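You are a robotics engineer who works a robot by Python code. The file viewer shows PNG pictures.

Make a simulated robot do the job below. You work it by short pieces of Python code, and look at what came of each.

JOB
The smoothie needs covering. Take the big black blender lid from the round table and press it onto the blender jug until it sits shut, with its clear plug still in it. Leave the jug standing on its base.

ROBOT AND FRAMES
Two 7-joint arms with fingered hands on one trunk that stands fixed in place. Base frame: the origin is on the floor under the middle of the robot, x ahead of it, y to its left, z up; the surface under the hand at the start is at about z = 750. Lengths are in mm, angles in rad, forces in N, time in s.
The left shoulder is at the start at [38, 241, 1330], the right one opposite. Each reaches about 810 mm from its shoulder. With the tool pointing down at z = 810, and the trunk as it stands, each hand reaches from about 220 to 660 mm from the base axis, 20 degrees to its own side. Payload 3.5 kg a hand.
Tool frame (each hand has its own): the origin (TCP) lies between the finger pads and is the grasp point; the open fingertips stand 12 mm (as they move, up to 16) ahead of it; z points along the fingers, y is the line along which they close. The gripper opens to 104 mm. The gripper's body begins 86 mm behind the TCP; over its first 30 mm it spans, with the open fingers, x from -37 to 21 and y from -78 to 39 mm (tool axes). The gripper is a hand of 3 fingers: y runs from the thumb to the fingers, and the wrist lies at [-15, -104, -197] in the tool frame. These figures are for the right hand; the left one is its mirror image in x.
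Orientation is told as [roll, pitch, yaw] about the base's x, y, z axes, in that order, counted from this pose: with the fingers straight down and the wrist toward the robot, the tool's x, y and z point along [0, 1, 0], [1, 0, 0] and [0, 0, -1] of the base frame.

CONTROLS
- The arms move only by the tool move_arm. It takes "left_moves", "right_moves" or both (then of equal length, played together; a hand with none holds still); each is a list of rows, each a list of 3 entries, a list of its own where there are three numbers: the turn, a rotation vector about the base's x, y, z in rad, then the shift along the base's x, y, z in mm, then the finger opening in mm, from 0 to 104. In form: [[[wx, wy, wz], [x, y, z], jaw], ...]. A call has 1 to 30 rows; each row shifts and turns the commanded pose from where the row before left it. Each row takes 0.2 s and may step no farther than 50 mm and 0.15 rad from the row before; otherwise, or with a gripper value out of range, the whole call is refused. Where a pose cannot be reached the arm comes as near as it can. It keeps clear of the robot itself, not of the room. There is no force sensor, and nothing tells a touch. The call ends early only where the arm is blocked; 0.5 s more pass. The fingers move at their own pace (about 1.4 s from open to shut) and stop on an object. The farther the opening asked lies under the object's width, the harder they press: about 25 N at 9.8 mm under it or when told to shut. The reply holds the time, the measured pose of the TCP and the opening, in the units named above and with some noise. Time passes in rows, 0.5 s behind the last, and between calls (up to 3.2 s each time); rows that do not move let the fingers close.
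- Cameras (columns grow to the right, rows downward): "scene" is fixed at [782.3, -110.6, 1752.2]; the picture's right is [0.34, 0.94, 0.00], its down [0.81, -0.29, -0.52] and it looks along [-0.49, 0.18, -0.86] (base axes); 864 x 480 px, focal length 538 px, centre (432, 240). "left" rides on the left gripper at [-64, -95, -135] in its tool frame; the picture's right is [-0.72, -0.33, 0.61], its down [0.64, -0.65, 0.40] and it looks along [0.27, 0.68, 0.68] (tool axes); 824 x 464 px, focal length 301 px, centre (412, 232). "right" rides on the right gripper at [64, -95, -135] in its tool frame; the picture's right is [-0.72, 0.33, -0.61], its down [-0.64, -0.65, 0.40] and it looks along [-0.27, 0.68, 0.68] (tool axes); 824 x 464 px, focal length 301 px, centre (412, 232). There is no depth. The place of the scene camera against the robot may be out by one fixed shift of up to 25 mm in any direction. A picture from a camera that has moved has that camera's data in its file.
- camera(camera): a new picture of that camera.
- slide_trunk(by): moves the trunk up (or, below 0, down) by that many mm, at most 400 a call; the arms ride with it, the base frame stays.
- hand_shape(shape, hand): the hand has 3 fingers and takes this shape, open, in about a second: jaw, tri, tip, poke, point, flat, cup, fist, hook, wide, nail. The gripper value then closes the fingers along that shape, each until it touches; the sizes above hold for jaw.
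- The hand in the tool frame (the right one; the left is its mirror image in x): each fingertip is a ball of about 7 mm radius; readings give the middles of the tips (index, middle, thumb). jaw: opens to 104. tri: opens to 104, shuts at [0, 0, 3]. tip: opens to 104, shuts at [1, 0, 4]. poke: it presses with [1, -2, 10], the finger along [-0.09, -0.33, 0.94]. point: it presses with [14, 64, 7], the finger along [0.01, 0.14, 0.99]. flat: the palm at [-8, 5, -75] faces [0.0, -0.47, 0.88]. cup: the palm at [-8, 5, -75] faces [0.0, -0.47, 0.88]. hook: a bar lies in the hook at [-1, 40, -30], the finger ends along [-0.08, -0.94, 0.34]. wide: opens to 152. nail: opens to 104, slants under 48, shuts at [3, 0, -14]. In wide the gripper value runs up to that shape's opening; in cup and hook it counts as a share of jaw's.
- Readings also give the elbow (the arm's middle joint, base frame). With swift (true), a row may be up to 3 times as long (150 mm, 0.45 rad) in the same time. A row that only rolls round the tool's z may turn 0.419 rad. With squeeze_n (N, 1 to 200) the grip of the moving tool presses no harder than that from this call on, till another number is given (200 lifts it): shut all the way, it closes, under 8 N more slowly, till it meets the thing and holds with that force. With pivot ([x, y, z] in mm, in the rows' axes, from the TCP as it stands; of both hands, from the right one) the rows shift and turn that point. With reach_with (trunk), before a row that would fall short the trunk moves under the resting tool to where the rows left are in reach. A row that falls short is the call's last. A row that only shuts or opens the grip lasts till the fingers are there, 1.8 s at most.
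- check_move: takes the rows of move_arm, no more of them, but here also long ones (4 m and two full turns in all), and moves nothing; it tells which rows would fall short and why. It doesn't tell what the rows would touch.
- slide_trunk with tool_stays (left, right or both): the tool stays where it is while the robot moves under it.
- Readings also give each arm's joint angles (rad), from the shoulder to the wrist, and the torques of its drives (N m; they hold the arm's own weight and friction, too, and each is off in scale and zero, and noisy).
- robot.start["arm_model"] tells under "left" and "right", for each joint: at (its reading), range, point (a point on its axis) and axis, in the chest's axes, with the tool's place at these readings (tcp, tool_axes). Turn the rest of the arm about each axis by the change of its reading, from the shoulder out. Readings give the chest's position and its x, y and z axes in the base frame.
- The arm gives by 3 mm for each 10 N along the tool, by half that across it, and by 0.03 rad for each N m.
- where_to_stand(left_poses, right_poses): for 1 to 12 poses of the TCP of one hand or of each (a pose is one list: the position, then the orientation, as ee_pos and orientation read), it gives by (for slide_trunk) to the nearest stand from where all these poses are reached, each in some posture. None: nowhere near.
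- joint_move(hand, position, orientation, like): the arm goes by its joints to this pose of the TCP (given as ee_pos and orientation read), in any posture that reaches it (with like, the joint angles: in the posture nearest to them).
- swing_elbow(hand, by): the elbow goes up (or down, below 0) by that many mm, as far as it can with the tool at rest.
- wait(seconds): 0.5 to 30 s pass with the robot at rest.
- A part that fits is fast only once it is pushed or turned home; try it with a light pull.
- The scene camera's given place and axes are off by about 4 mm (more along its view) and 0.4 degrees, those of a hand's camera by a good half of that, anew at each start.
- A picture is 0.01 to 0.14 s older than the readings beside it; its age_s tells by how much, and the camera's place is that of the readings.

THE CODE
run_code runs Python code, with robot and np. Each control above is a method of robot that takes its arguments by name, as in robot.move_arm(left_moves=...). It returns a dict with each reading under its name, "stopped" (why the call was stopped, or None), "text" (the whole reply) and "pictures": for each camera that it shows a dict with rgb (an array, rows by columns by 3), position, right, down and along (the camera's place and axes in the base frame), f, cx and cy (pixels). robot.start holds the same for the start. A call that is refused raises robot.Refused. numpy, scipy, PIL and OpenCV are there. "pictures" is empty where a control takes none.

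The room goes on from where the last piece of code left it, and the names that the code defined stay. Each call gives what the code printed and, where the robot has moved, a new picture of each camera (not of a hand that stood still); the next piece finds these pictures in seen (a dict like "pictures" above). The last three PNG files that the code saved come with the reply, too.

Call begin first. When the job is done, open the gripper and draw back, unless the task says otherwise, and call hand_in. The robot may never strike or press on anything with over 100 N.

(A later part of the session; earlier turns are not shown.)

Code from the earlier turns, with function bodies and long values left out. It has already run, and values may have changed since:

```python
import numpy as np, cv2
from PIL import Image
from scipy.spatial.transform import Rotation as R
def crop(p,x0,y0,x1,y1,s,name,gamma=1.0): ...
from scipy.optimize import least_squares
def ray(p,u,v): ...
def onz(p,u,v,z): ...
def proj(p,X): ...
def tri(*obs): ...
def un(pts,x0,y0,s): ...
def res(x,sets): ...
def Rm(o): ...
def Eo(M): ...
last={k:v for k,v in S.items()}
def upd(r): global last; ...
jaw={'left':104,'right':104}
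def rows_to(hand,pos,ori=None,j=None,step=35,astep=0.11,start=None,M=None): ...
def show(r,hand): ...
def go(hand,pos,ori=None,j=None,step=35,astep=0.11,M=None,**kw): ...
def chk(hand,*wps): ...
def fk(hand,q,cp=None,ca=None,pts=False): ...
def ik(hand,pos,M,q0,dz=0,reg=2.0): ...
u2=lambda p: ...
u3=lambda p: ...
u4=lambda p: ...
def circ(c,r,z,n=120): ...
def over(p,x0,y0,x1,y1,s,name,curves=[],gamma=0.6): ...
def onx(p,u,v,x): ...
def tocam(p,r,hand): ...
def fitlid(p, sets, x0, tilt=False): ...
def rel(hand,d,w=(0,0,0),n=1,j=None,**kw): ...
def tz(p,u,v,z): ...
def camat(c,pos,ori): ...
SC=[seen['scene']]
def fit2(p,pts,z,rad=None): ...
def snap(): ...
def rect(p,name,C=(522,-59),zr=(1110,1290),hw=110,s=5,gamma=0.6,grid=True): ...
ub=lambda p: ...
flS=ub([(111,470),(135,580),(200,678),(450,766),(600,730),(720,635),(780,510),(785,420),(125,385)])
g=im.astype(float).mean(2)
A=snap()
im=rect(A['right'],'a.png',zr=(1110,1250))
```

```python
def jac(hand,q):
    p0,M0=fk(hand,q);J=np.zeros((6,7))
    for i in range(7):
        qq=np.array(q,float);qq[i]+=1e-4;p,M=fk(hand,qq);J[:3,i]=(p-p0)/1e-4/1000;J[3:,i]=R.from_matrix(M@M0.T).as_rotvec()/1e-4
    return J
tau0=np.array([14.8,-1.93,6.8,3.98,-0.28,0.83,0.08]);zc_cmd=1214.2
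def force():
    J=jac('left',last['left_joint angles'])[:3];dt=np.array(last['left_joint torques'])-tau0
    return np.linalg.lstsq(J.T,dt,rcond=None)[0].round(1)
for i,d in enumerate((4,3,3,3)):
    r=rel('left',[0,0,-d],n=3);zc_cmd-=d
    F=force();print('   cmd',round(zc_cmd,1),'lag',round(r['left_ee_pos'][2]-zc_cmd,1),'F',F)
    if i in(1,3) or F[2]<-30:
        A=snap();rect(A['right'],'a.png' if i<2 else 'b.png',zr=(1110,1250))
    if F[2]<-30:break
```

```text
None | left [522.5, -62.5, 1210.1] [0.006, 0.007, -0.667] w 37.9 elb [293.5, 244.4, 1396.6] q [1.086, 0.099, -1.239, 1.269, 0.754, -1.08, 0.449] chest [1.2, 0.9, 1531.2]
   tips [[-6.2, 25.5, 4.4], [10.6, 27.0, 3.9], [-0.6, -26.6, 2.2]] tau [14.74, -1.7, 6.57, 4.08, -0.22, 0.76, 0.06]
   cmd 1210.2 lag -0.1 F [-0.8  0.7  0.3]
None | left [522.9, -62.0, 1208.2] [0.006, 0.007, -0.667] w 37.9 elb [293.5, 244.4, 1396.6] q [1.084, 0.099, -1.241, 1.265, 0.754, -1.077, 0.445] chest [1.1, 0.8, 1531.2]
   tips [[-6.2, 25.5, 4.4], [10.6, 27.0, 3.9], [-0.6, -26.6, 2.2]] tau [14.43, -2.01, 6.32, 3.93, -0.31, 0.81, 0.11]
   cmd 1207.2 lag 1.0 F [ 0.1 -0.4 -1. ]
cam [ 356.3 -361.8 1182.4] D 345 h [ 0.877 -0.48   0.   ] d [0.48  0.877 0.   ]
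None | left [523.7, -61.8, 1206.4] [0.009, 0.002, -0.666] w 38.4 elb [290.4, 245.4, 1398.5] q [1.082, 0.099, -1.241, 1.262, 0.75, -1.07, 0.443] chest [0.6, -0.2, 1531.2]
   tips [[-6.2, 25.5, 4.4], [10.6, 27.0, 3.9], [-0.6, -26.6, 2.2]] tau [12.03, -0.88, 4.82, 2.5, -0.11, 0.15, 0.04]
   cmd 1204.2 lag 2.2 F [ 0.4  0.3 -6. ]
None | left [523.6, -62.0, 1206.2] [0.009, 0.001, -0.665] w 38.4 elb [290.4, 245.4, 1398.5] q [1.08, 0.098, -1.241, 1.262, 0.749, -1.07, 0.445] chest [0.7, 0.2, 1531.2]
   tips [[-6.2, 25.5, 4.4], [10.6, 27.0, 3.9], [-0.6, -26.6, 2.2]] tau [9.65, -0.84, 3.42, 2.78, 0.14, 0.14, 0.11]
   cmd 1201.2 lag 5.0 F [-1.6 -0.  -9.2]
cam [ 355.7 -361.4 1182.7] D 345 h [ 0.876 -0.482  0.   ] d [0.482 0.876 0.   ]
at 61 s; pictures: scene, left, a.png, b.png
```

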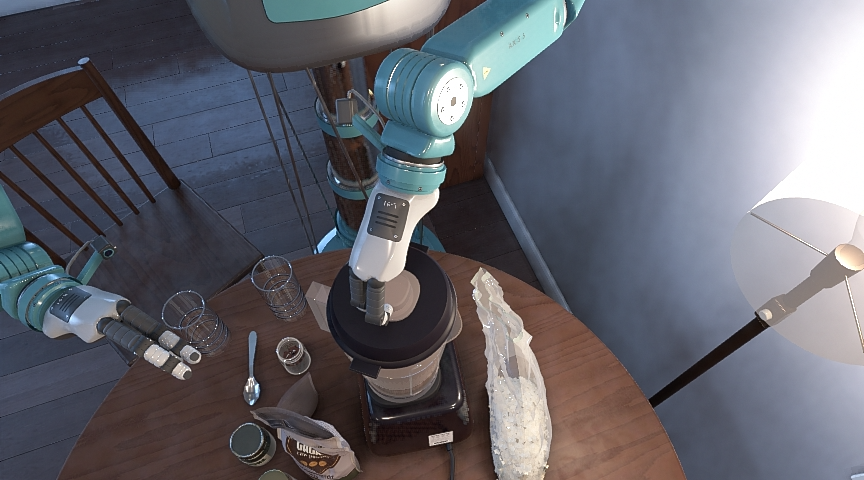

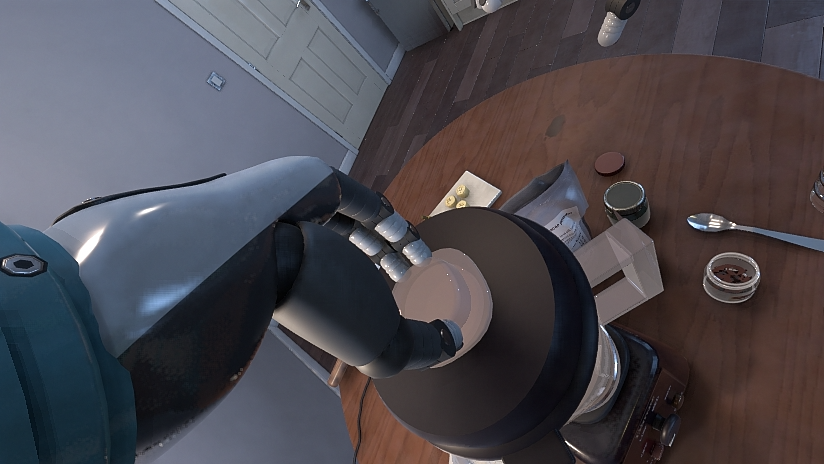

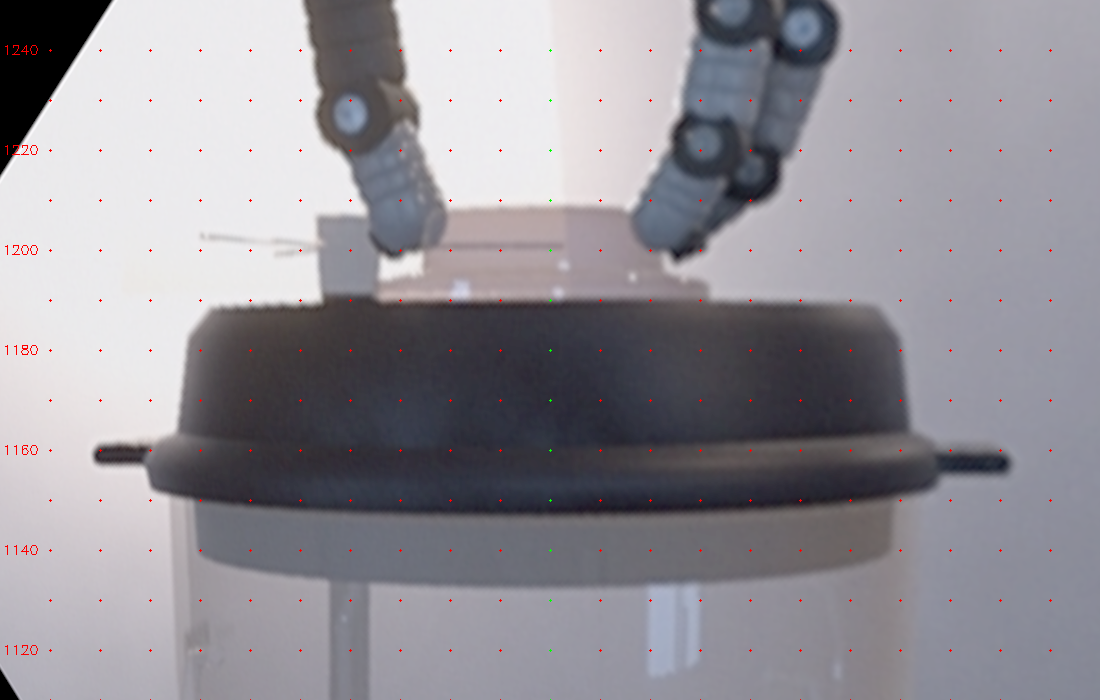

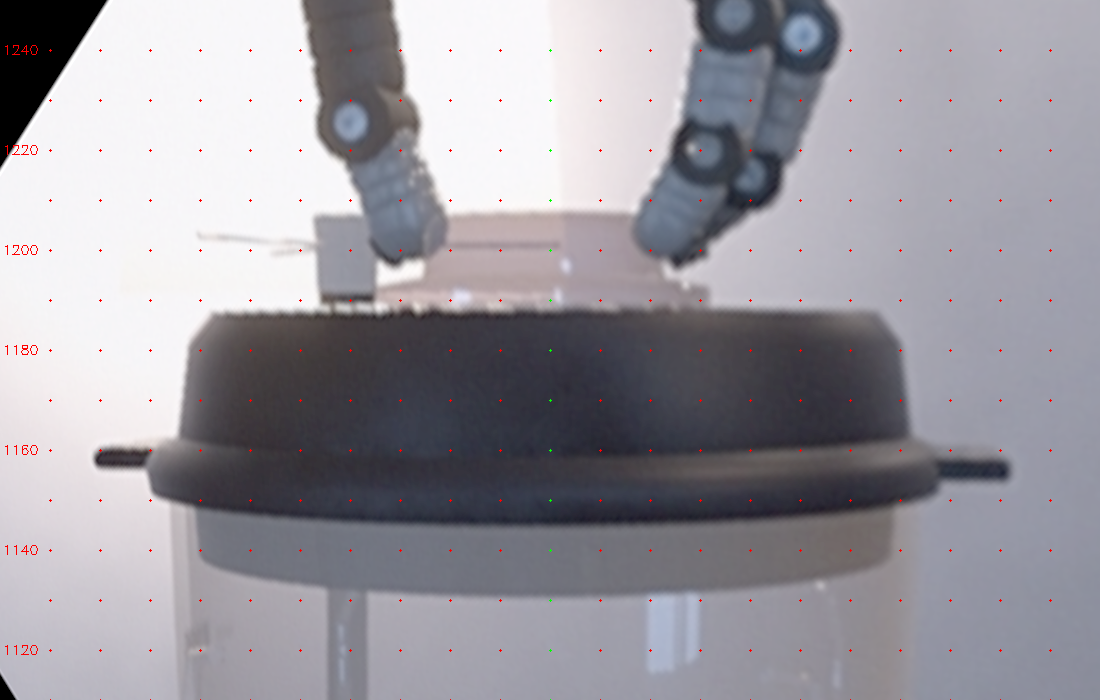

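```python
z_contact=last['left_ee_pos'][2]
for i in range(6):
    r=rel('left',[0,0,-3],n=3);zc_cmd-=3
    F=force();lag=r['left_ee_pos'][2]-zc_cmd;print('   cmd',round(zc_cmd,1),'lag',round(lag,1),'F',F)
    if F[2]<-38 or lag>14 or r['stopped']:break
r=upd(robot.wait(seconds=1));print(force(),r['left_ee_pos'])
A=snap();rect(A['right'],'a.png',zr=(1110,1250));
```

```text
None | left [525.2, -61.8, 1207.1] [0.007, -0.002, -0.668] w 38.5 elb [292.3, 243.7, 1397.8] q [1.079, 0.096, -1.241, 1.26, 0.745, -1.066, 0.445] chest [-1.1, 0.7, 1530.1]
   tips [[-5.3, 25.8, 3.9], [10.6, 27.0, 3.9], [-0.3, -25.7, 1.7]] tau [7.75, 0.16, 2.61, 1.7, 0.09, -0.14, 0.08]
   cmd 1198.2 lag 8.9 F [ -0.5   0.  -13.3]
None | left [525.2, -61.9, 1206.7] [0.009, -0.006, -0.668] w 38.3 elb [293.5, 243.0, 1394.9] q [1.075, 0.098, -1.241, 1.264, 0.742, -1.061, 0.445] chest [-1.4, 0.8, 1530.1]
   tips [[-5.3, 25.8, 3.9], [10.6, 27.0, 3.9], [1.2, -26.5, 2.7]] tau [5.95, 0.3, 1.62, 1.13, 0.18, -0.55, 0.08]
   cmd 1195.2 lag 11.5 F [ -0.8  -0.3 -16.6]
None | left [523.3, -64.1, 1205.4] [0.008, -0.008, -0.67] w 38.9 elb [290.9, 241.9, 1395.0] q [1.075, 0.096, -1.239, 1.257, 0.742, -1.058, 0.443] chest [-0.6, 0.8, 1532.1]
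   tips [[-6.3, 24.9, 4.3], [10.7, 27.2, 3.0], [-0.3, -27.5, 2.1]] tau [3.35, 0.39, 0.3, 0.48, 0.54, -0.73, 0.03]
   cmd 1192.2 lag 13.2 F [ -0.9  -1.4 -21.4]
None | left [523.4, -64.1, 1205.0] [0.008, -0.01, -0.668] w 39.6 elb [289.5, 241.7, 1394.6] q [1.073, 0.096, -1.239, 1.257, 0.738, -1.054, 0.443] chest [-0.8, 0.8, 1532.1]
   tips [[-6.3, 24.9, 4.3], [10.7, 27.2, 3.0], [-0.3, -27.5, 2.1]] tau [1.86, 0.73, -1.25, 0.27, 0.69, -1.24, -0.01]
   cmd 1189.2 lag 15.8 F [ -2.8  -0.5 -23.6]
[ -1.8  -1.4 -23.9] [523.3, -64.1, 1205.1]
cam [ 355.4 -361.1 1183.5] D 345 h [ 0.876 -0.483  0.   ] d [0.483 0.876 0.   ]
at 65 s; pictures: scene, a.png
```

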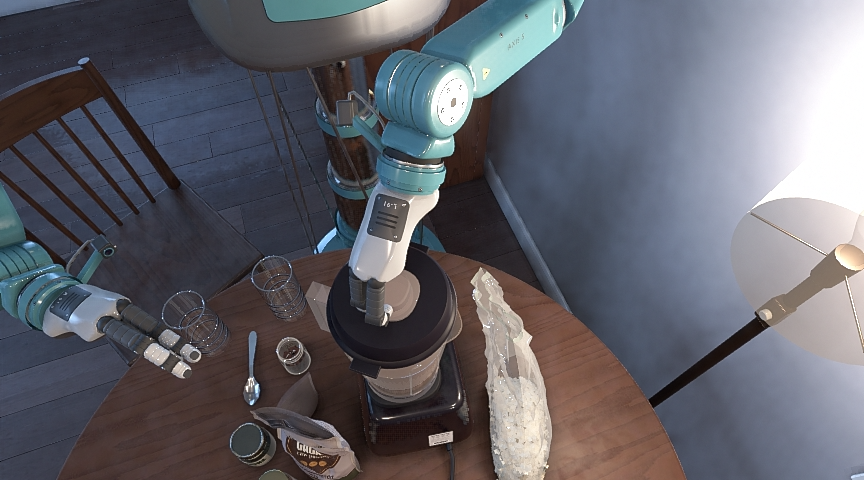

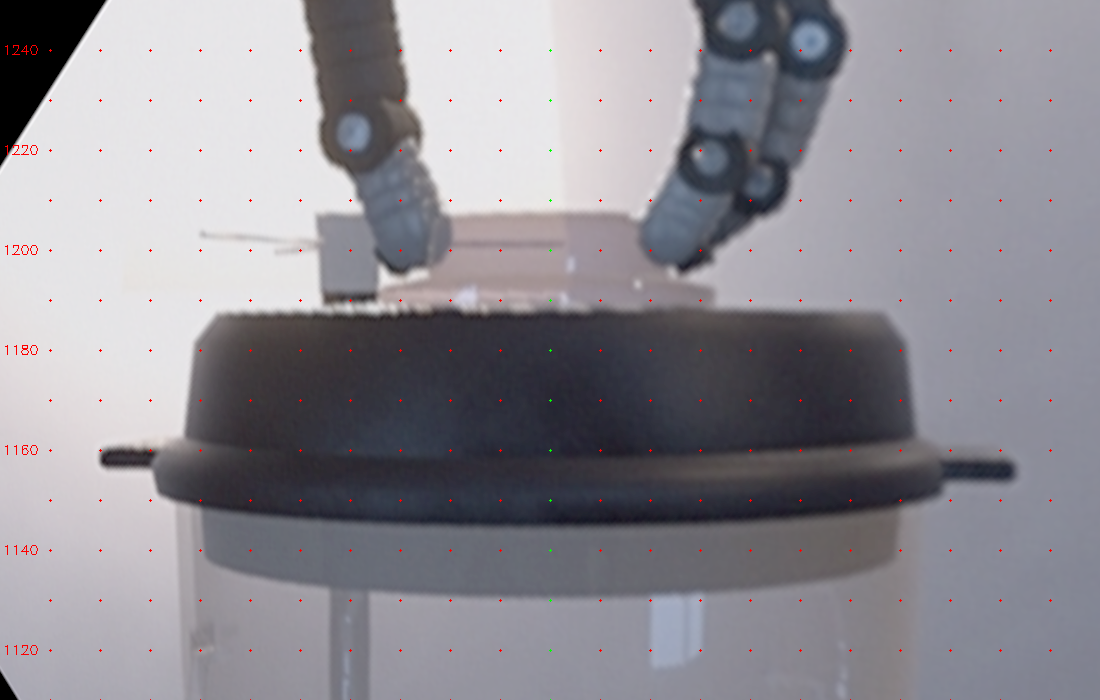

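```python
for i in range(3):
    r=rel('left',[0,0,-3],n=3);zc_cmd-=3
    F=force();lag=r['left_ee_pos'][2]-zc_cmd;print('   cmd',round(zc_cmd,1),'lag',round(lag,1),'F',F)
    if F[2]<-36 or lag>23 or r['stopped']:break
A=snap();rect(A['right'],'a.png',zr=(1110,1250));
if not r['stopped']:
    up=last['left_ee_pos'][2]-zc_cmd-2
    r=rel('left',[0,0,up],n=8);zc_cmd+=up;print(zc_cmd,force())
    A=snap();rect(A['right'],'b.png',zr=(1110,1250));
```

```text
None | left [524.1, -63.2, 1206.1] [0.008, -0.01, -0.667] w 39.9 elb [292.7, 240.9, 1393.2] q [1.073, 0.093, -1.239, 1.25, 0.738, -1.051, 0.44] chest [-1.0, 1.0, 1530.0]
   tips [[-6.6, 25.1, 2.1], [11.4, 26.6, 2.9], [0.6, -28.1, 2.2]] tau [0.01, -0.23, -1.84, -1.48, 0.65, -0.99, -0.12]
   cmd 1186.2 lag 19.9 F [  3.4  -6.2 -31.2]
None | left [524.0, -63.3, 1205.8] [0.008, -0.01, -0.667] w 40.1 elb [292.5, 241.4, 1392.9] q [1.072, 0.091, -1.237, 1.246, 0.737, -1.049, 0.438] chest [-2.7, 1.2, 1531.2]
   tips [[-6.6, 25.1, 2.1], [11.4, 26.6, 2.9], [0.6, -28.1, 2.2]] tau [-0.85, 0.16, -3.26, -1.44, 0.9, -1.34, -0.11]
   cmd 1183.2 lag 22.6 F [  1.   -4.9 -32. ]
None | left [523.6, -63.3, 1205.5] [0.008, -0.011, -0.669] w 40.3 elb [292.5, 241.4, 1392.9] q [1.072, 0.091, -1.237, 1.241, 0.738, -1.045, 0.435] chest [-3.1, 1.2, 1531.2]
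   tips [[-6.6, 25.1, 2.1], [11.4, 26.6, 2.9], [0.6, -28.1, 2.2]] tau [-3.88, 1.3, -4.09, -3.09, 0.67, -1.62, -0.18]
   cmd 1180.2 lag 25.3 F [  3.9  -6.  -38.8]
cam [ 353.8 -361.5 1183.3] D 346 h [ 0.874 -0.486  0.   ] d [0.486 0.874 0.   ]
None | left [523.5, -63.2, 1207.5] [0.007, 0.001, -0.667] w 38.5 elb [293.4, 245.2, 1396.0] q [1.091, 0.103, -1.258, 1.265, 0.761, -1.061, 0.456] chest [0.5, 0.8, 1531.2]
   tips [[-7.7, 25.6, 3.9], [10.8, 27.5, 4.0], [-0.2, -26.7, 3.3]] tau [12.83, -0.51, 5.56, 3.34, 0.1, 0.01, 0.08]
1203.5 [-2.8  3.  -2.1]
cam [ 356.9 -362.8 1183.2] D 346 h [ 0.879 -0.477  0.   ] d [0.477 0.879 0.   ]
at 69 s; pictures: scene, a.png, b.png
```

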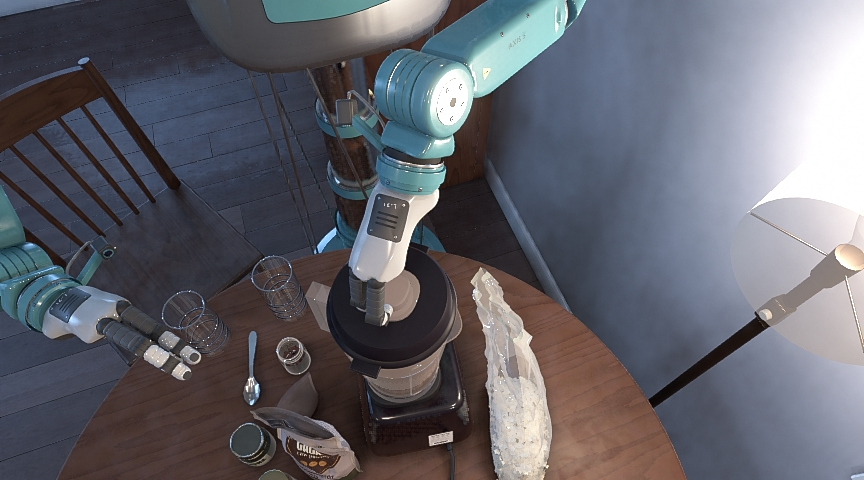

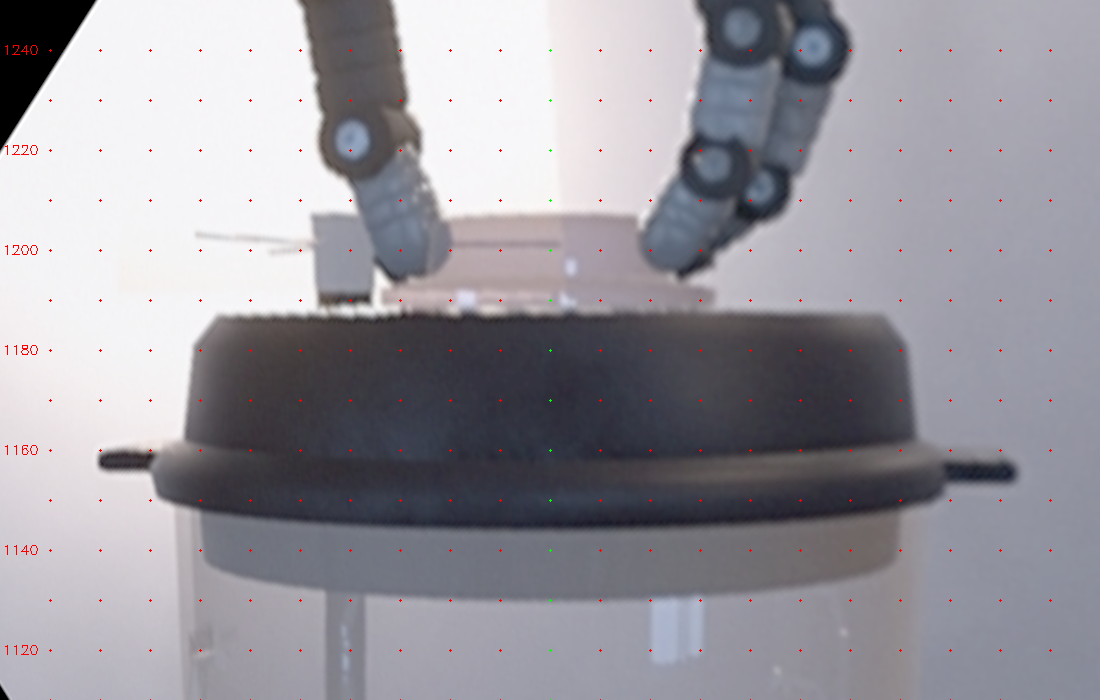

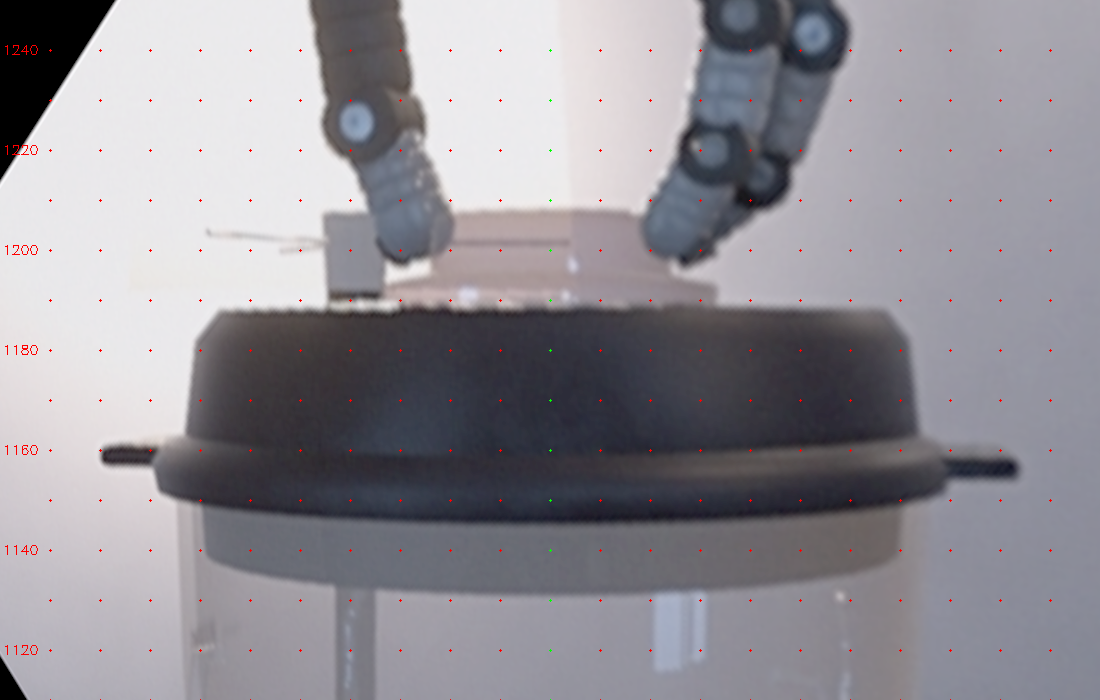

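```python
for i,d in enumerate((6,3)):
    r=rel('left',[0,0,d],n=4);zc_cmd+=d;F=force();print('   cmd',round(zc_cmd,1),'lag',round(r['left_ee_pos'][2]-zc_cmd,1),F)
    A=snap();rect(A['right'],'ab'[i]+'.png',zr=(1110,1250))
    if F[2]>4:break
```

```text
None | left [523.1, -61.2, 1209.7] [0.007, 0.008, -0.667] w 37.6 elb [294.2, 243.7, 1399.1] q [1.094, 0.106, -1.257, 1.272, 0.763, -1.072, 0.457] chest [0.8, 0.8, 1531.3]
   tips [[-7.7, 25.6, 3.9], [10.8, 27.5, 4.0], [0.1, -25.8, 3.1]] tau [15.5, -1.54, 6.72, 4.09, -0.2, 0.75, 0.12]
   cmd 1209.5 lag 0.2 [-0.9  1.4  1.5]
cam [ 357.1 -362.8 1183.1] D 346 h [ 0.879 -0.477  0.   ] d [0.477 0.879 0.   ]
None | left [522.8, -63.0, 1212.9] [0.008, 0.005, -0.665] w 38.0 elb [295.6, 244.8, 1399.7] q [1.1, 0.106, -1.253, 1.278, 0.766, -1.079, 0.457] chest [0.8, 0.9, 1531.3]
   tips [[-6.6, 24.9, 4.9], [10.4, 27.0, 3.1], [0.2, -26.9, 3.1]] tau [15.58, -1.71, 6.74, 4.13, -0.25, 0.72, 0.1]
   cmd 1212.5 lag 0.4 [-0.8  1.2  1.6]
cam [ 357.  -362.7 1183. ] D 346 h [ 0.879 -0.477  0.   ] d [0.477 0.879 0.   ]
at 71 s; pictures: scene, left, a.png, b.png
```

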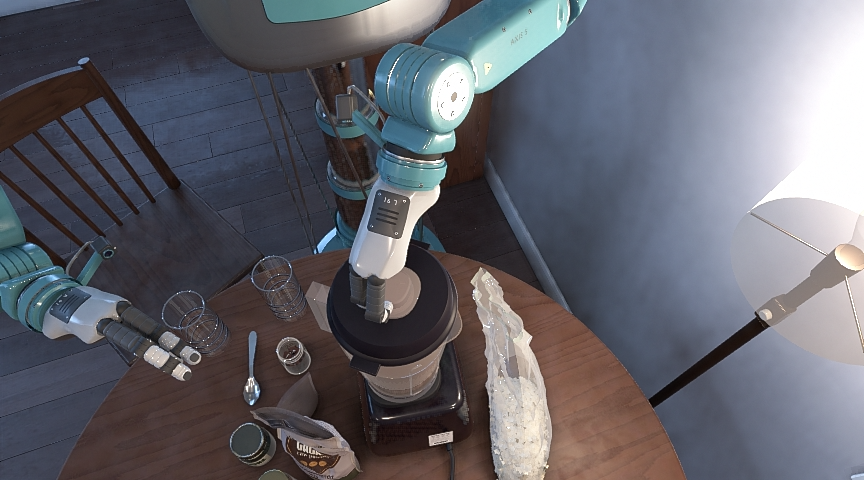

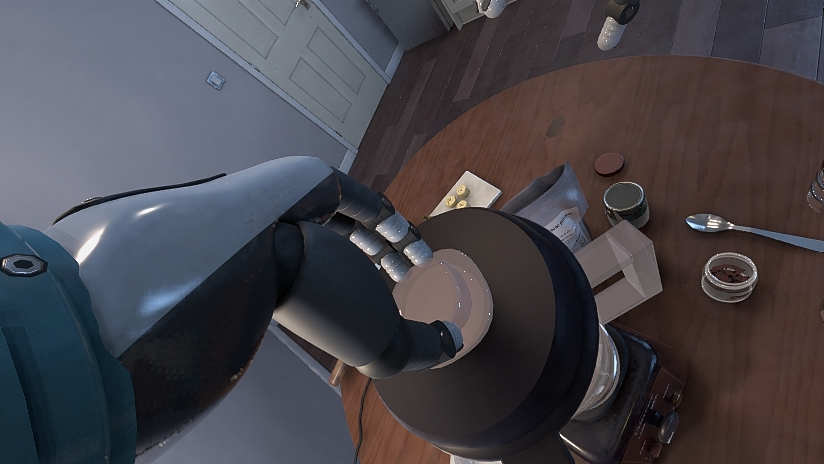

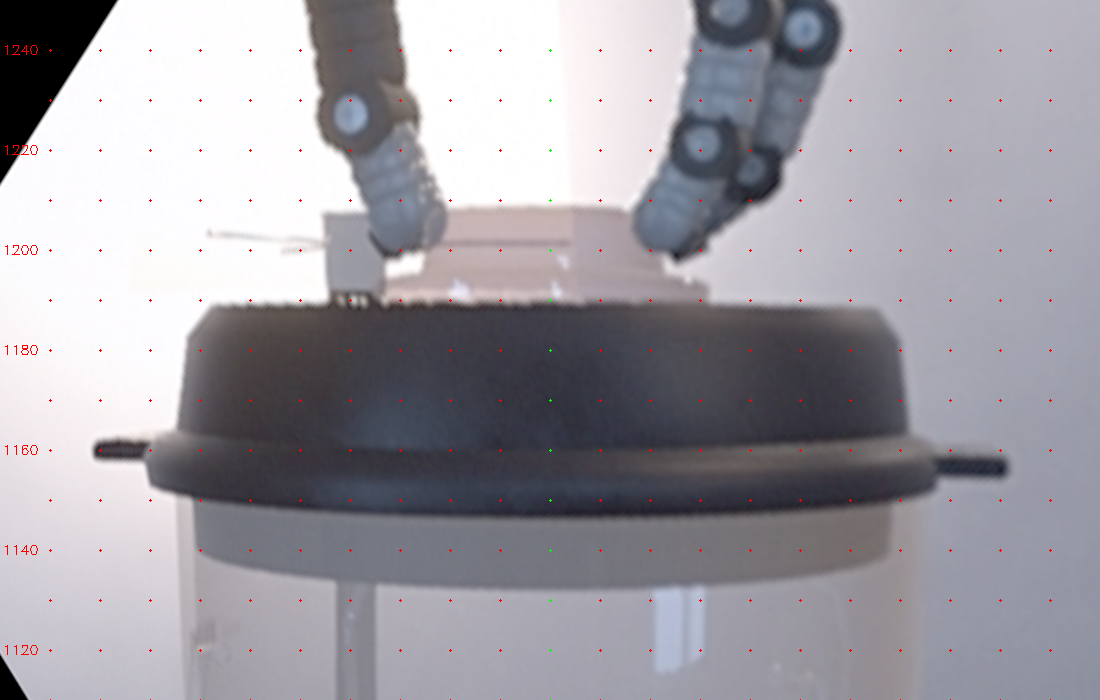

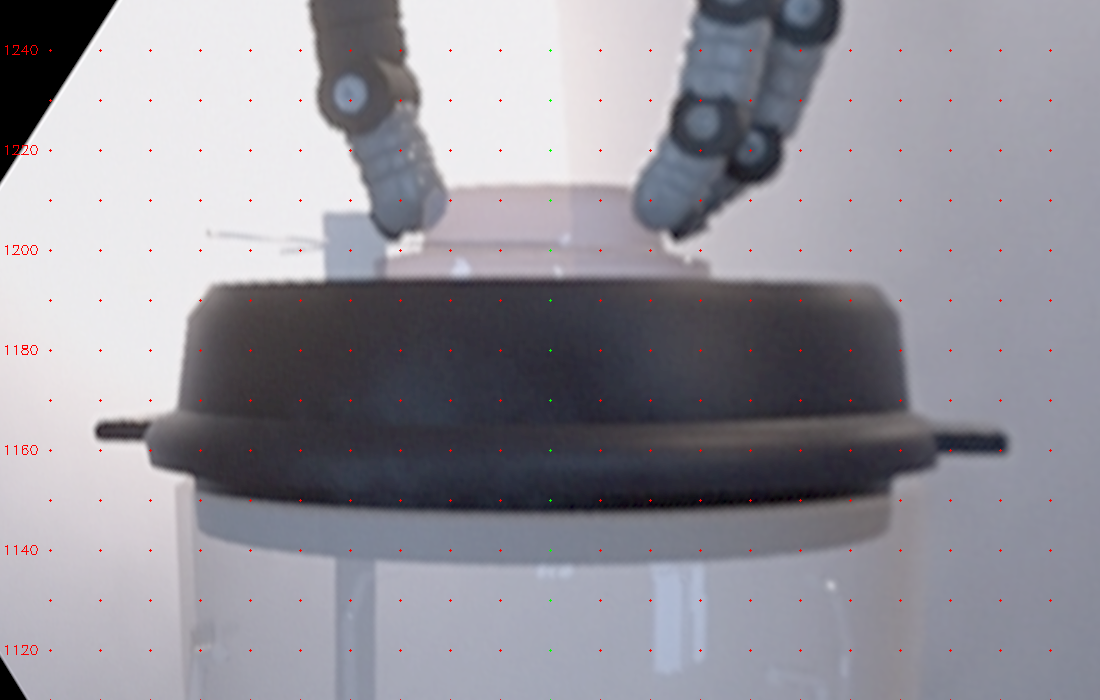

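```python
crop(A['scene'],300,220,500,420,5,'a.png',0.6)
def edgefit(p,c,rad,z,angs,w=4,sign=1):
    g=cv2.GaussianBlur(p['rgb'].astype(np.float32).mean(2),(0,0),0.6);pts=[]
    rr=np.arange(rad-w,rad+w,0.1)
    for a in np.radians(angs):
        X=np.stack([c[0]+rr*np.cos(a),c[1]+rr*np.sin(a),np.full(len(rr),z)],1);q=proj(p,X).astype(np.float32)
        v=cv2.remap(g,q[None,:,0],q[None,:,1],cv2.INTER_CUBIC)[0];d=sign*np.gradient(cv2.GaussianBlur(v[None],(0,0),3)[0])
        pts.append(q[np.argmax(d)])
    return pts
for nm,p,c,rad,z,angs,sg in (('lid',A['scene'],(513.7,-65.7),79,1158.5,list(range(-170,-55,8))+list(range(-15,35,8))+list(range(85,120,8)),1),):
    pts=edgefit(p,c,rad,z,angs,sign=sg)
    s=least_squares(lambda x:res([x[0],x[1],z,x[2]],[(p,pts)]),[514,-65,79],loss='soft_l1',f_scale=0.3);print(nm,s.x,np.round(s.fun,1))
ub=lambda p:un(p,300,210,5)
rimS2=ub([(470,213),(330,243),(225,322),(165,430),(152,510),(170,600),(225,690),(330,757),(440,780),(560,760),(600,232),(690,305)])
print('jug',fit2(SC[0],rimS2,1155))
over(SC[0],300,220,500,420,5,'b.png',[circ((513.5,-65.5),73.9,1155,60)],0.8)
```

```text
lid [511.435 -63.96   78.687] [-5.6 -4.3  2.6  2.6  1.4  0.1  0.2  0.1 -0.   0.  -0.3 -0.3 -0.3 -0.5 -0.3  0.2  0.1  0.3  0.   0.1  0.2  0.  -0.6 -0.2  0.5 -1.5  0.1]
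jug (array([514. , -64.9,  74.3]), np.float64(1.6))
at 71 s; pictures: a.png, b.png
```

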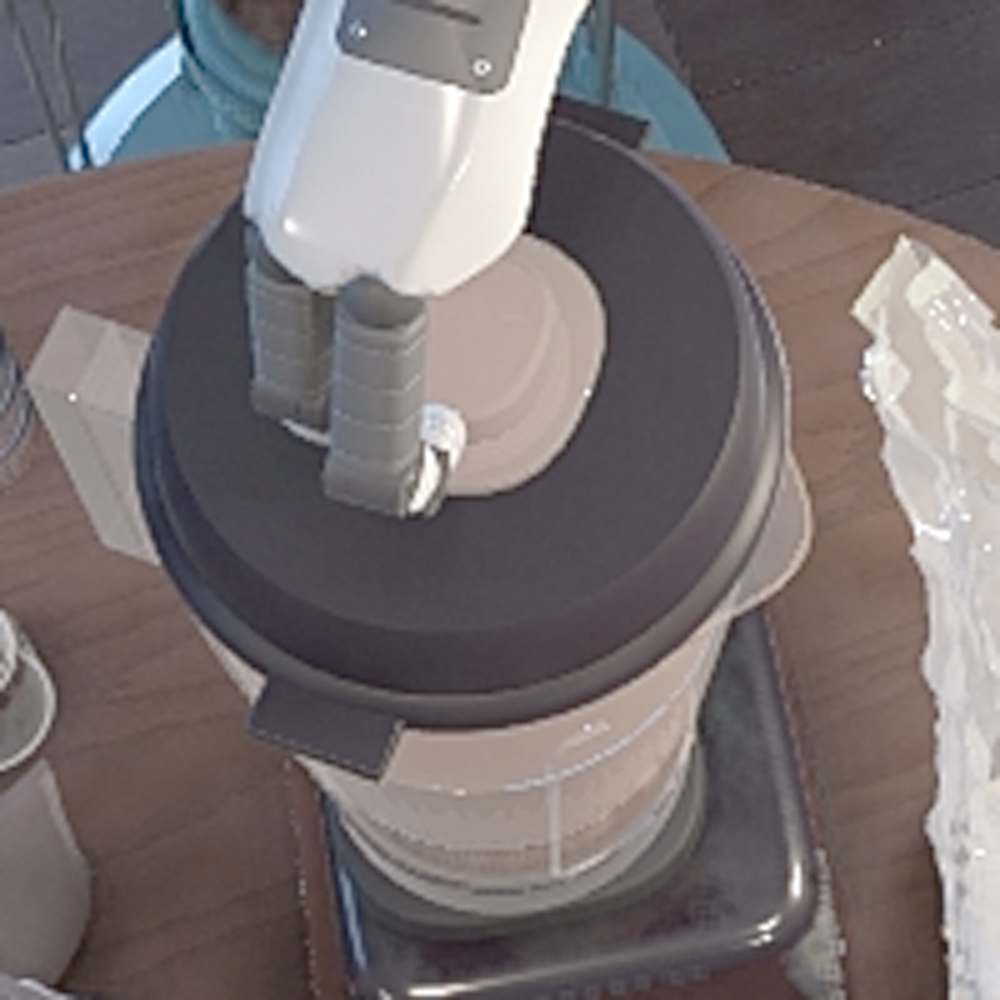

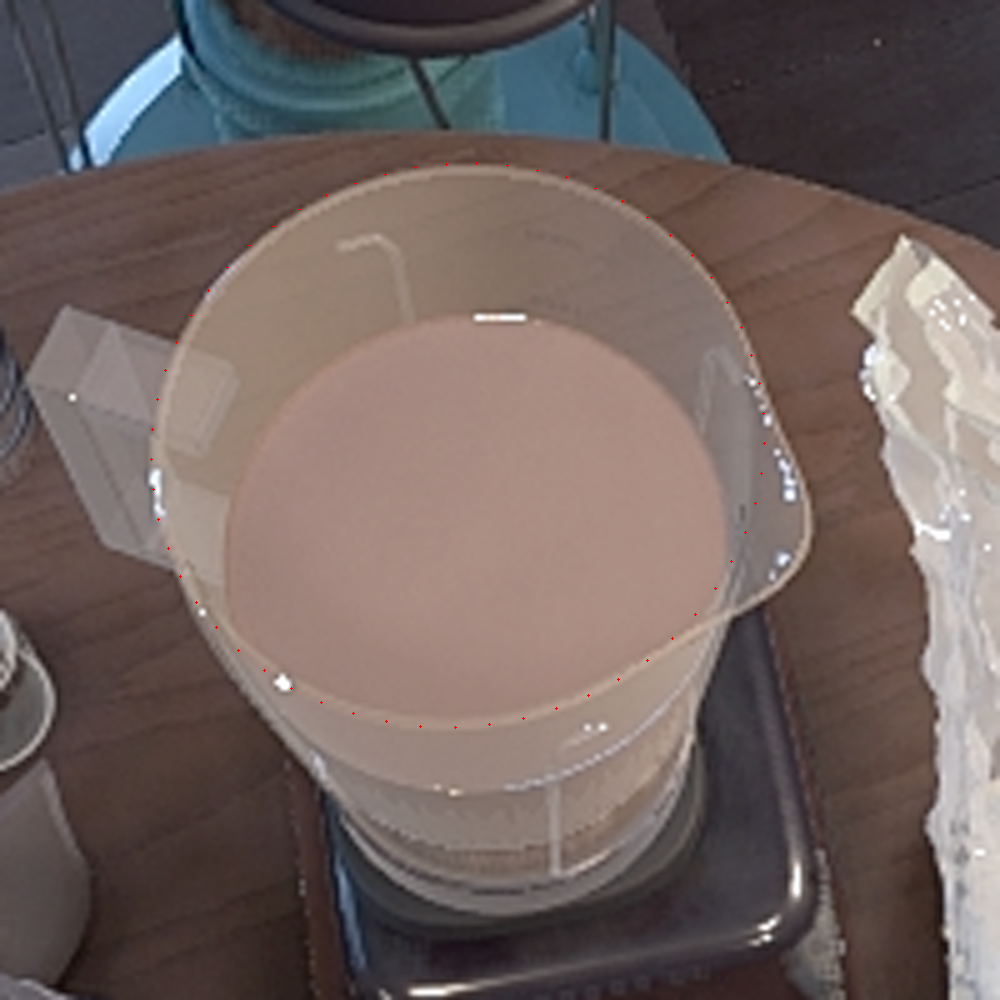

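```python
LOG=[]
def step(dz,dxy=(0,0),n=2,pic=True,w=(0,0,0)):
    global zc_cmd
    rows=[[[w[0]/n,w[1]/n,w[2]/n],[dxy[0]/n,dxy[1]/n,dz/n],float(jaw['left'])]]*n
    r=upd(robot.move_arm(left_moves=rows));zc_cmd+=dz;F=force()
    a=snap() if pic else None
    s=''
    if a:
        p=a['scene'];pts=edgefit(p,(513,-65),79,1155,list(range(-130,-55,4))+list(range(-15,35,4))+list(range(85,116,4)))
        f=least_squares(lambda x:res([x[0],x[1],1155,79],[(p,pts)]),[514,-65],loss='soft_l1',f_scale=0.3);s=f.x.round(2)
    LOG.append((zc_cmd,F,r['left_ee_pos'],a))
    print(len(LOG)-1,'cmd',round(zc_cmd,1),r['left_ee_pos'],r['left_orientation'],'F',F,'w',r['left_width'],'lid',s,r['stopped'])
    return F
step(0,(1.5,-0.9),w=(-0.002,-0.004,0))
for d in (-3,-2,-2,-2,-3,-3,-4,-4,-4): step(d)
rect(LOG[-1][3]['right'],'a.png',zr=(1110,1250));
for d in (6,6,4,2,1.5,1.5,1,1,1,1,1,1): step(d)
rect(LOG[-1][3]['right'],'b.png',zr=(1110,1250));
```

```text
0 cmd 1212.5 [523.6, -63.2, 1213.1] [0.011, -0.002, -0.667] F [ 1.1 -0.3 -0.6] w 38.0 lid [511.18 -64.9 ] None
1 cmd 1209.5 [524.7, -63.2, 1209.3] [0.011, -0.002, -0.667] F [0.  0.6 1. ] w 38.0 lid [512.56 -65.01] None
2 cmd 1207.5 [525.4, -62.2, 1208.3] [0.011, -0.002, -0.667] F [-1.2  0.6  0.9] w 38.0 lid [513.5 -64.9] None
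3 cmd 1205.5 [523.5, -62.9, 1208.1] [0.011, -0.002, -0.667] F [-1.9  1.9 -1.4] w 38.0 lid [512.93 -66.03] None
4 cmd 1203.5 [523.4, -62.8, 1207.7] [0.009, -0.002, -0.667] F [ 1.3  0.2 -5.3] w 38.1 lid [512.49 -65.65] None
5 cmd 1200.5 [523.7, -62.1, 1206.7] [0.009, -0.003, -0.667] F [  1.8  -2.8 -11. ] w 38.4 lid [512.51 -65.66] None
6 cmd 1197.5 [523.9, -62.4, 1206.3] [0.009, -0.006, -0.665] F [  0.9  -2.7 -13.2] w 38.8 lid [512.5  -65.67] None
7 cmd 1193.5 [525.8, -63.5, 1206.4] [0.008, -0.009, -0.668] F [  1.   -1.2 -18.8] w 38.7 lid [512.52 -65.66] None
8 cmd 1189.5 [525.8, -63.6, 1206.0] [0.013, -0.013, -0.666] F [  4.3  -5.1 -25.8] w 39.2 lid [512.52 -65.66] None
9 cmd 1185.5 [524.2, -65.9, 1204.7] [0.011, -0.017, -0.665] F [  3.7  -5.2 -30.7] w 39.5 lid [512.52 -65.7 ] None
cam [ 354.1 -360.9 1183.7] D 345 h [ 0.874 -0.486  0.   ] d [0.486 0.874 0.   ]
10 cmd 1191.5 [524.2, -65.9, 1205.2] [0.01, -0.01, -0.664] F [  1.4  -2.7 -20.2] w 39.5 lid [512.53 -65.72] None
11 cmd 1197.5 [524.7, -64.6, 1205.9] [0.009, -0.008, -0.664] F [ -2.6   2.3 -10.7] w 39.6 lid [512.53 -65.72] None
12 cmd 1201.5 [524.8, -64.4, 1206.4] [0.009, -0.007, -0.663] F [-1.3  2.2 -6. ] w 39.2 lid [512.52 -65.69] None
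13 cmd 1203.5 [524.0, -63.4, 1207.1] [0.009, -0.005, -0.663] F [-1.1  1.8 -5.4] w 38.5 lid [512.52 -65.69] None
14 cmd 1205.0 [523.8, -63.1, 1207.5] [0.009, -0.005, -0.663] F [-1.6  3.4 -1.3] w 38.2 lid [512.54 -65.71] None
15 cmd 1206.5 [523.8, -63.1, 1207.6] [0.01, -0.003, -0.665] F [-0.3  0.9 -2.5] w 37.8 lid [512.51 -65.64] None
16 cmd 1207.5 [524.1, -62.8, 1207.9] [0.011, 0.0, -0.667] F [-1.4  2.3  2. ] w 38.5 lid [512.28 -65.24] None
17 cmd 1208.5 [525.7, -63.0, 1208.3] [0.012, -0.002, -0.665] F [ 0.  -0.1  0.1] w 38.5 lid [512.56 -65.16] None
18 cmd 1209.5 [524.3, -63.2, 1211.0] [0.011, 0.001, -0.665] F [-1.5  2.3  1.6] w 37.5 lid [511.92 -65.59] None
19 cmd 1210.5 [523.6, -62.4, 1212.5] [0.011, 0.001, -0.665] F [-1.7  2.5  2.2] w 37.2 lid [511.85 -65.71] None
20 cmd 1211.5 [523.8, -63.1, 1212.0] [0.011, 0.001, -0.665] F [-2.1  2.2  2.1] w 37.2 lid [511.74 -65.73] None
21 cmd 1212.5 [523.6, -63.1, 1214.0] [0.011, 0.001, -0.665] F [-1.6  1.2  1.4] w 37.2 lid [511.29 -65.78] None
cam [ 356.4 -363.1 1181.7] D 346 h [ 0.878 -0.478  0.   ] d [0.478 0.878 0.   ]
at 85 s; pictures: scene, a.png, b.png
```

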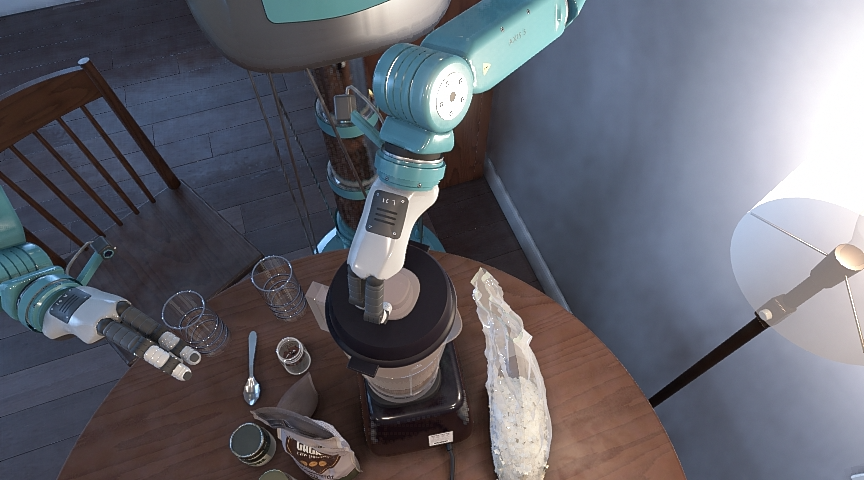

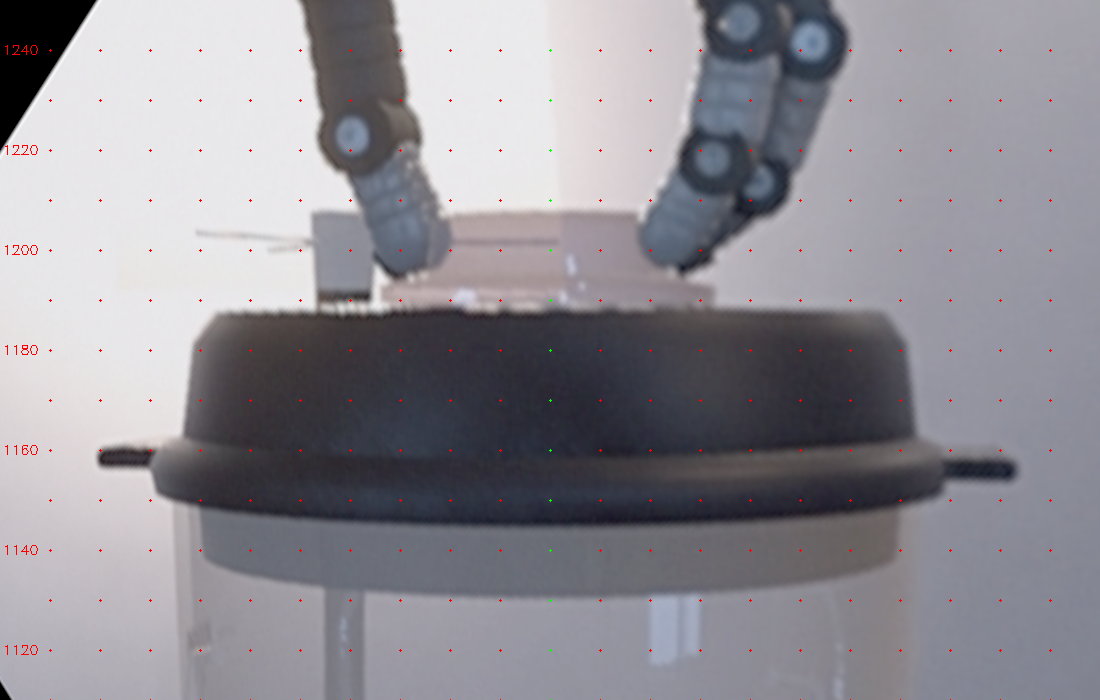

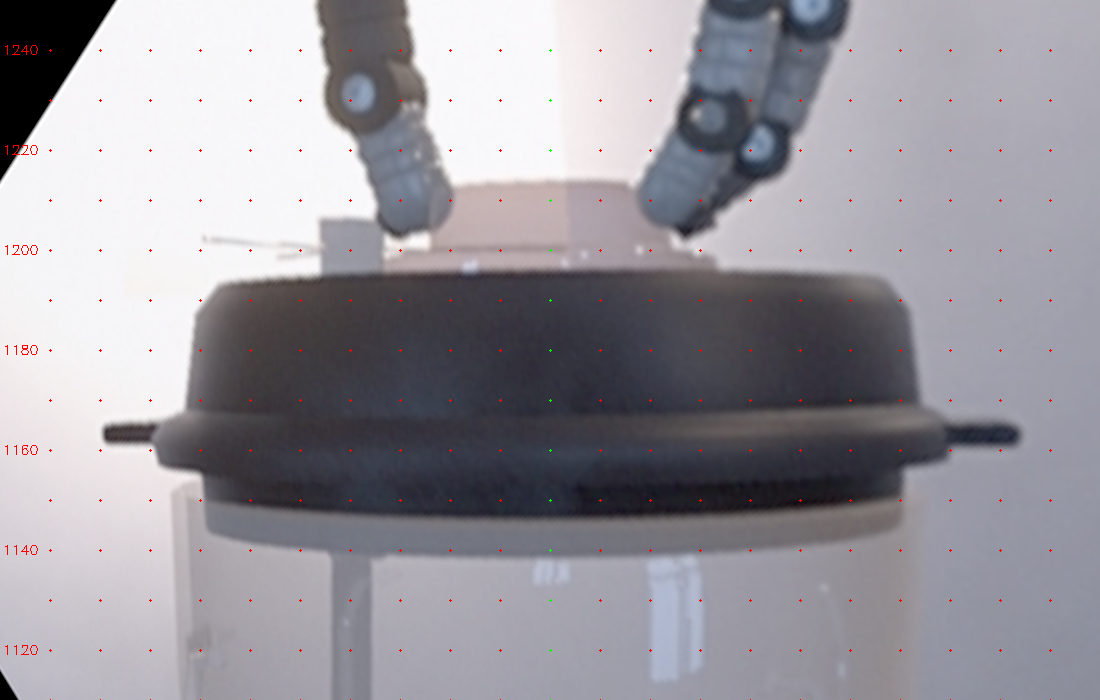

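```python
step(-4,(0.3,0.3));step(-3)
r=rel('left',[0,0,0],j=60);r=rel('left',[0,0,0],j=92)
tau0=np.array(r['left_joint torques'])
step(0)
for d in (-4,-3,-4,-5,-5,-5,-4,-4,-3):
    F=step(d,n=3)
    if F[2]<-48: break
print(last['left_fingertips'])
rect(LOG[-1][3]['right'],'a.png',zr=(1110,1250));
```

```text
22 cmd 1208.5 [523.8, -63.1, 1210.0] [0.011, 0.001, -0.665] F [ 0.   1.4 -0.1] w 37.7 lid [511.2  -66.06] None
23 cmd 1205.5 [524.6, -63.5, 1208.5] [0.011, 0.001, -0.665] F [ 0.7 -0.3 -2.1] w 37.8 lid [512.25 -65.14] None
None | left [522.7, -62.7, 1206.3] [0.011, 0.001, -0.665] w 59.7 elb [290.7, 245.2, 1396.2] q [1.08, 0.101, -1.248, 1.271, 0.744, -1.066, 0.456] chest [1.3, 0.8, 1530.5]
   tips [[-5.9, 37.8, 3.3], [12.0, 37.5, 3.7], [-0.5, -38.3, 3.0]] tau [14.56, -1.59, 6.42, 3.84, -0.18, 0.69, 0.06]
None | left [522.8, -62.8, 1206.5] [0.011, 0.001, -0.665] w 91.3 elb [291.7, 244.0, 1393.9] q [1.08, 0.101, -1.248, 1.271, 0.744, -1.066, 0.456] chest [1.3, 0.8, 1530.5]
   tips [[-5.7, 53.0, 3.7], [11.0, 52.3, 3.9], [-0.6, -54.3, 3.2]] tau [14.22, -1.08, 6.49, 3.86, -0.24, 0.69, 0.06]
24 cmd 1205.5 [522.8, -62.8, 1206.5] [0.011, 0.001, -0.665] F [ 0.1 -1.2 -0.8] w 91.4 lid [512.56 -64.94] None
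25 cmd 1201.5 [524.8, -64.2, 1203.7] [0.011, 0.001, -0.665] F [ 0.9 -2.  -2.3] w 91.4 lid [512.55 -64.94] None
26 cmd 1198.5 [523.9, -62.6, 1198.2] [0.011, 0.001, -0.665] F [ 1.6 -2.2 -2.4] w 91.4 lid [512.56 -64.93] None
27 cmd 1194.5 [525.7, -63.1, 1198.5] [0.013, -0.008, -0.665] F [-0.4 -1.5 -5.6] w 91.3 lid [512.56 -64.92] None
28 cmd 1189.5 [525.6, -63.2, 1198.2] [0.015, -0.021, -0.665] F [  0.   -2.7 -11.8] w 90.8 lid [512.56 -64.95] None
29 cmd 1184.5 [525.4, -64.0, 1197.7] [0.014, -0.024, -0.663] F [  0.2  -4.4 -20.6] w 93.0 lid [512.54 -64.99] None
30 cmd 1179.5 [526.5, -65.1, 1198.4] [0.012, -0.022, -0.666] F [ -0.1  -2.9 -27.7] w 91.7 lid [512.55 -64.99] None
31 cmd 1175.5 [527.0, -66.5, 1197.7] [0.012, -0.025, -0.668] F [  1.9  -3.9 -34.5] w 91.3 lid [512.55 -65.01] None
32 cmd 1171.5 [527.1, -66.9, 1197.6] [0.012, -0.025, -0.668] F [  1.3  -5.  -40.2] w 91.4 lid [512.54 -65.03] None
33 cmd 1168.5 [527.1, -66.2, 1195.9] [0.012, -0.026, -0.667] F [  1.3  -5.5 -45.5] w 91.4 lid [512.54 -64.98] None
[[-6.2, 51.1, 5.1], [12.4, 50.7, 2.2], [2.4, -57.2, 1.8]]
cam [ 353.3 -360.9 1183.8] D 346 h [ 0.873 -0.488  0.   ] d [0.488 0.873 0.   ]
at 97 s; pictures: scene, right, left, a.png
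```

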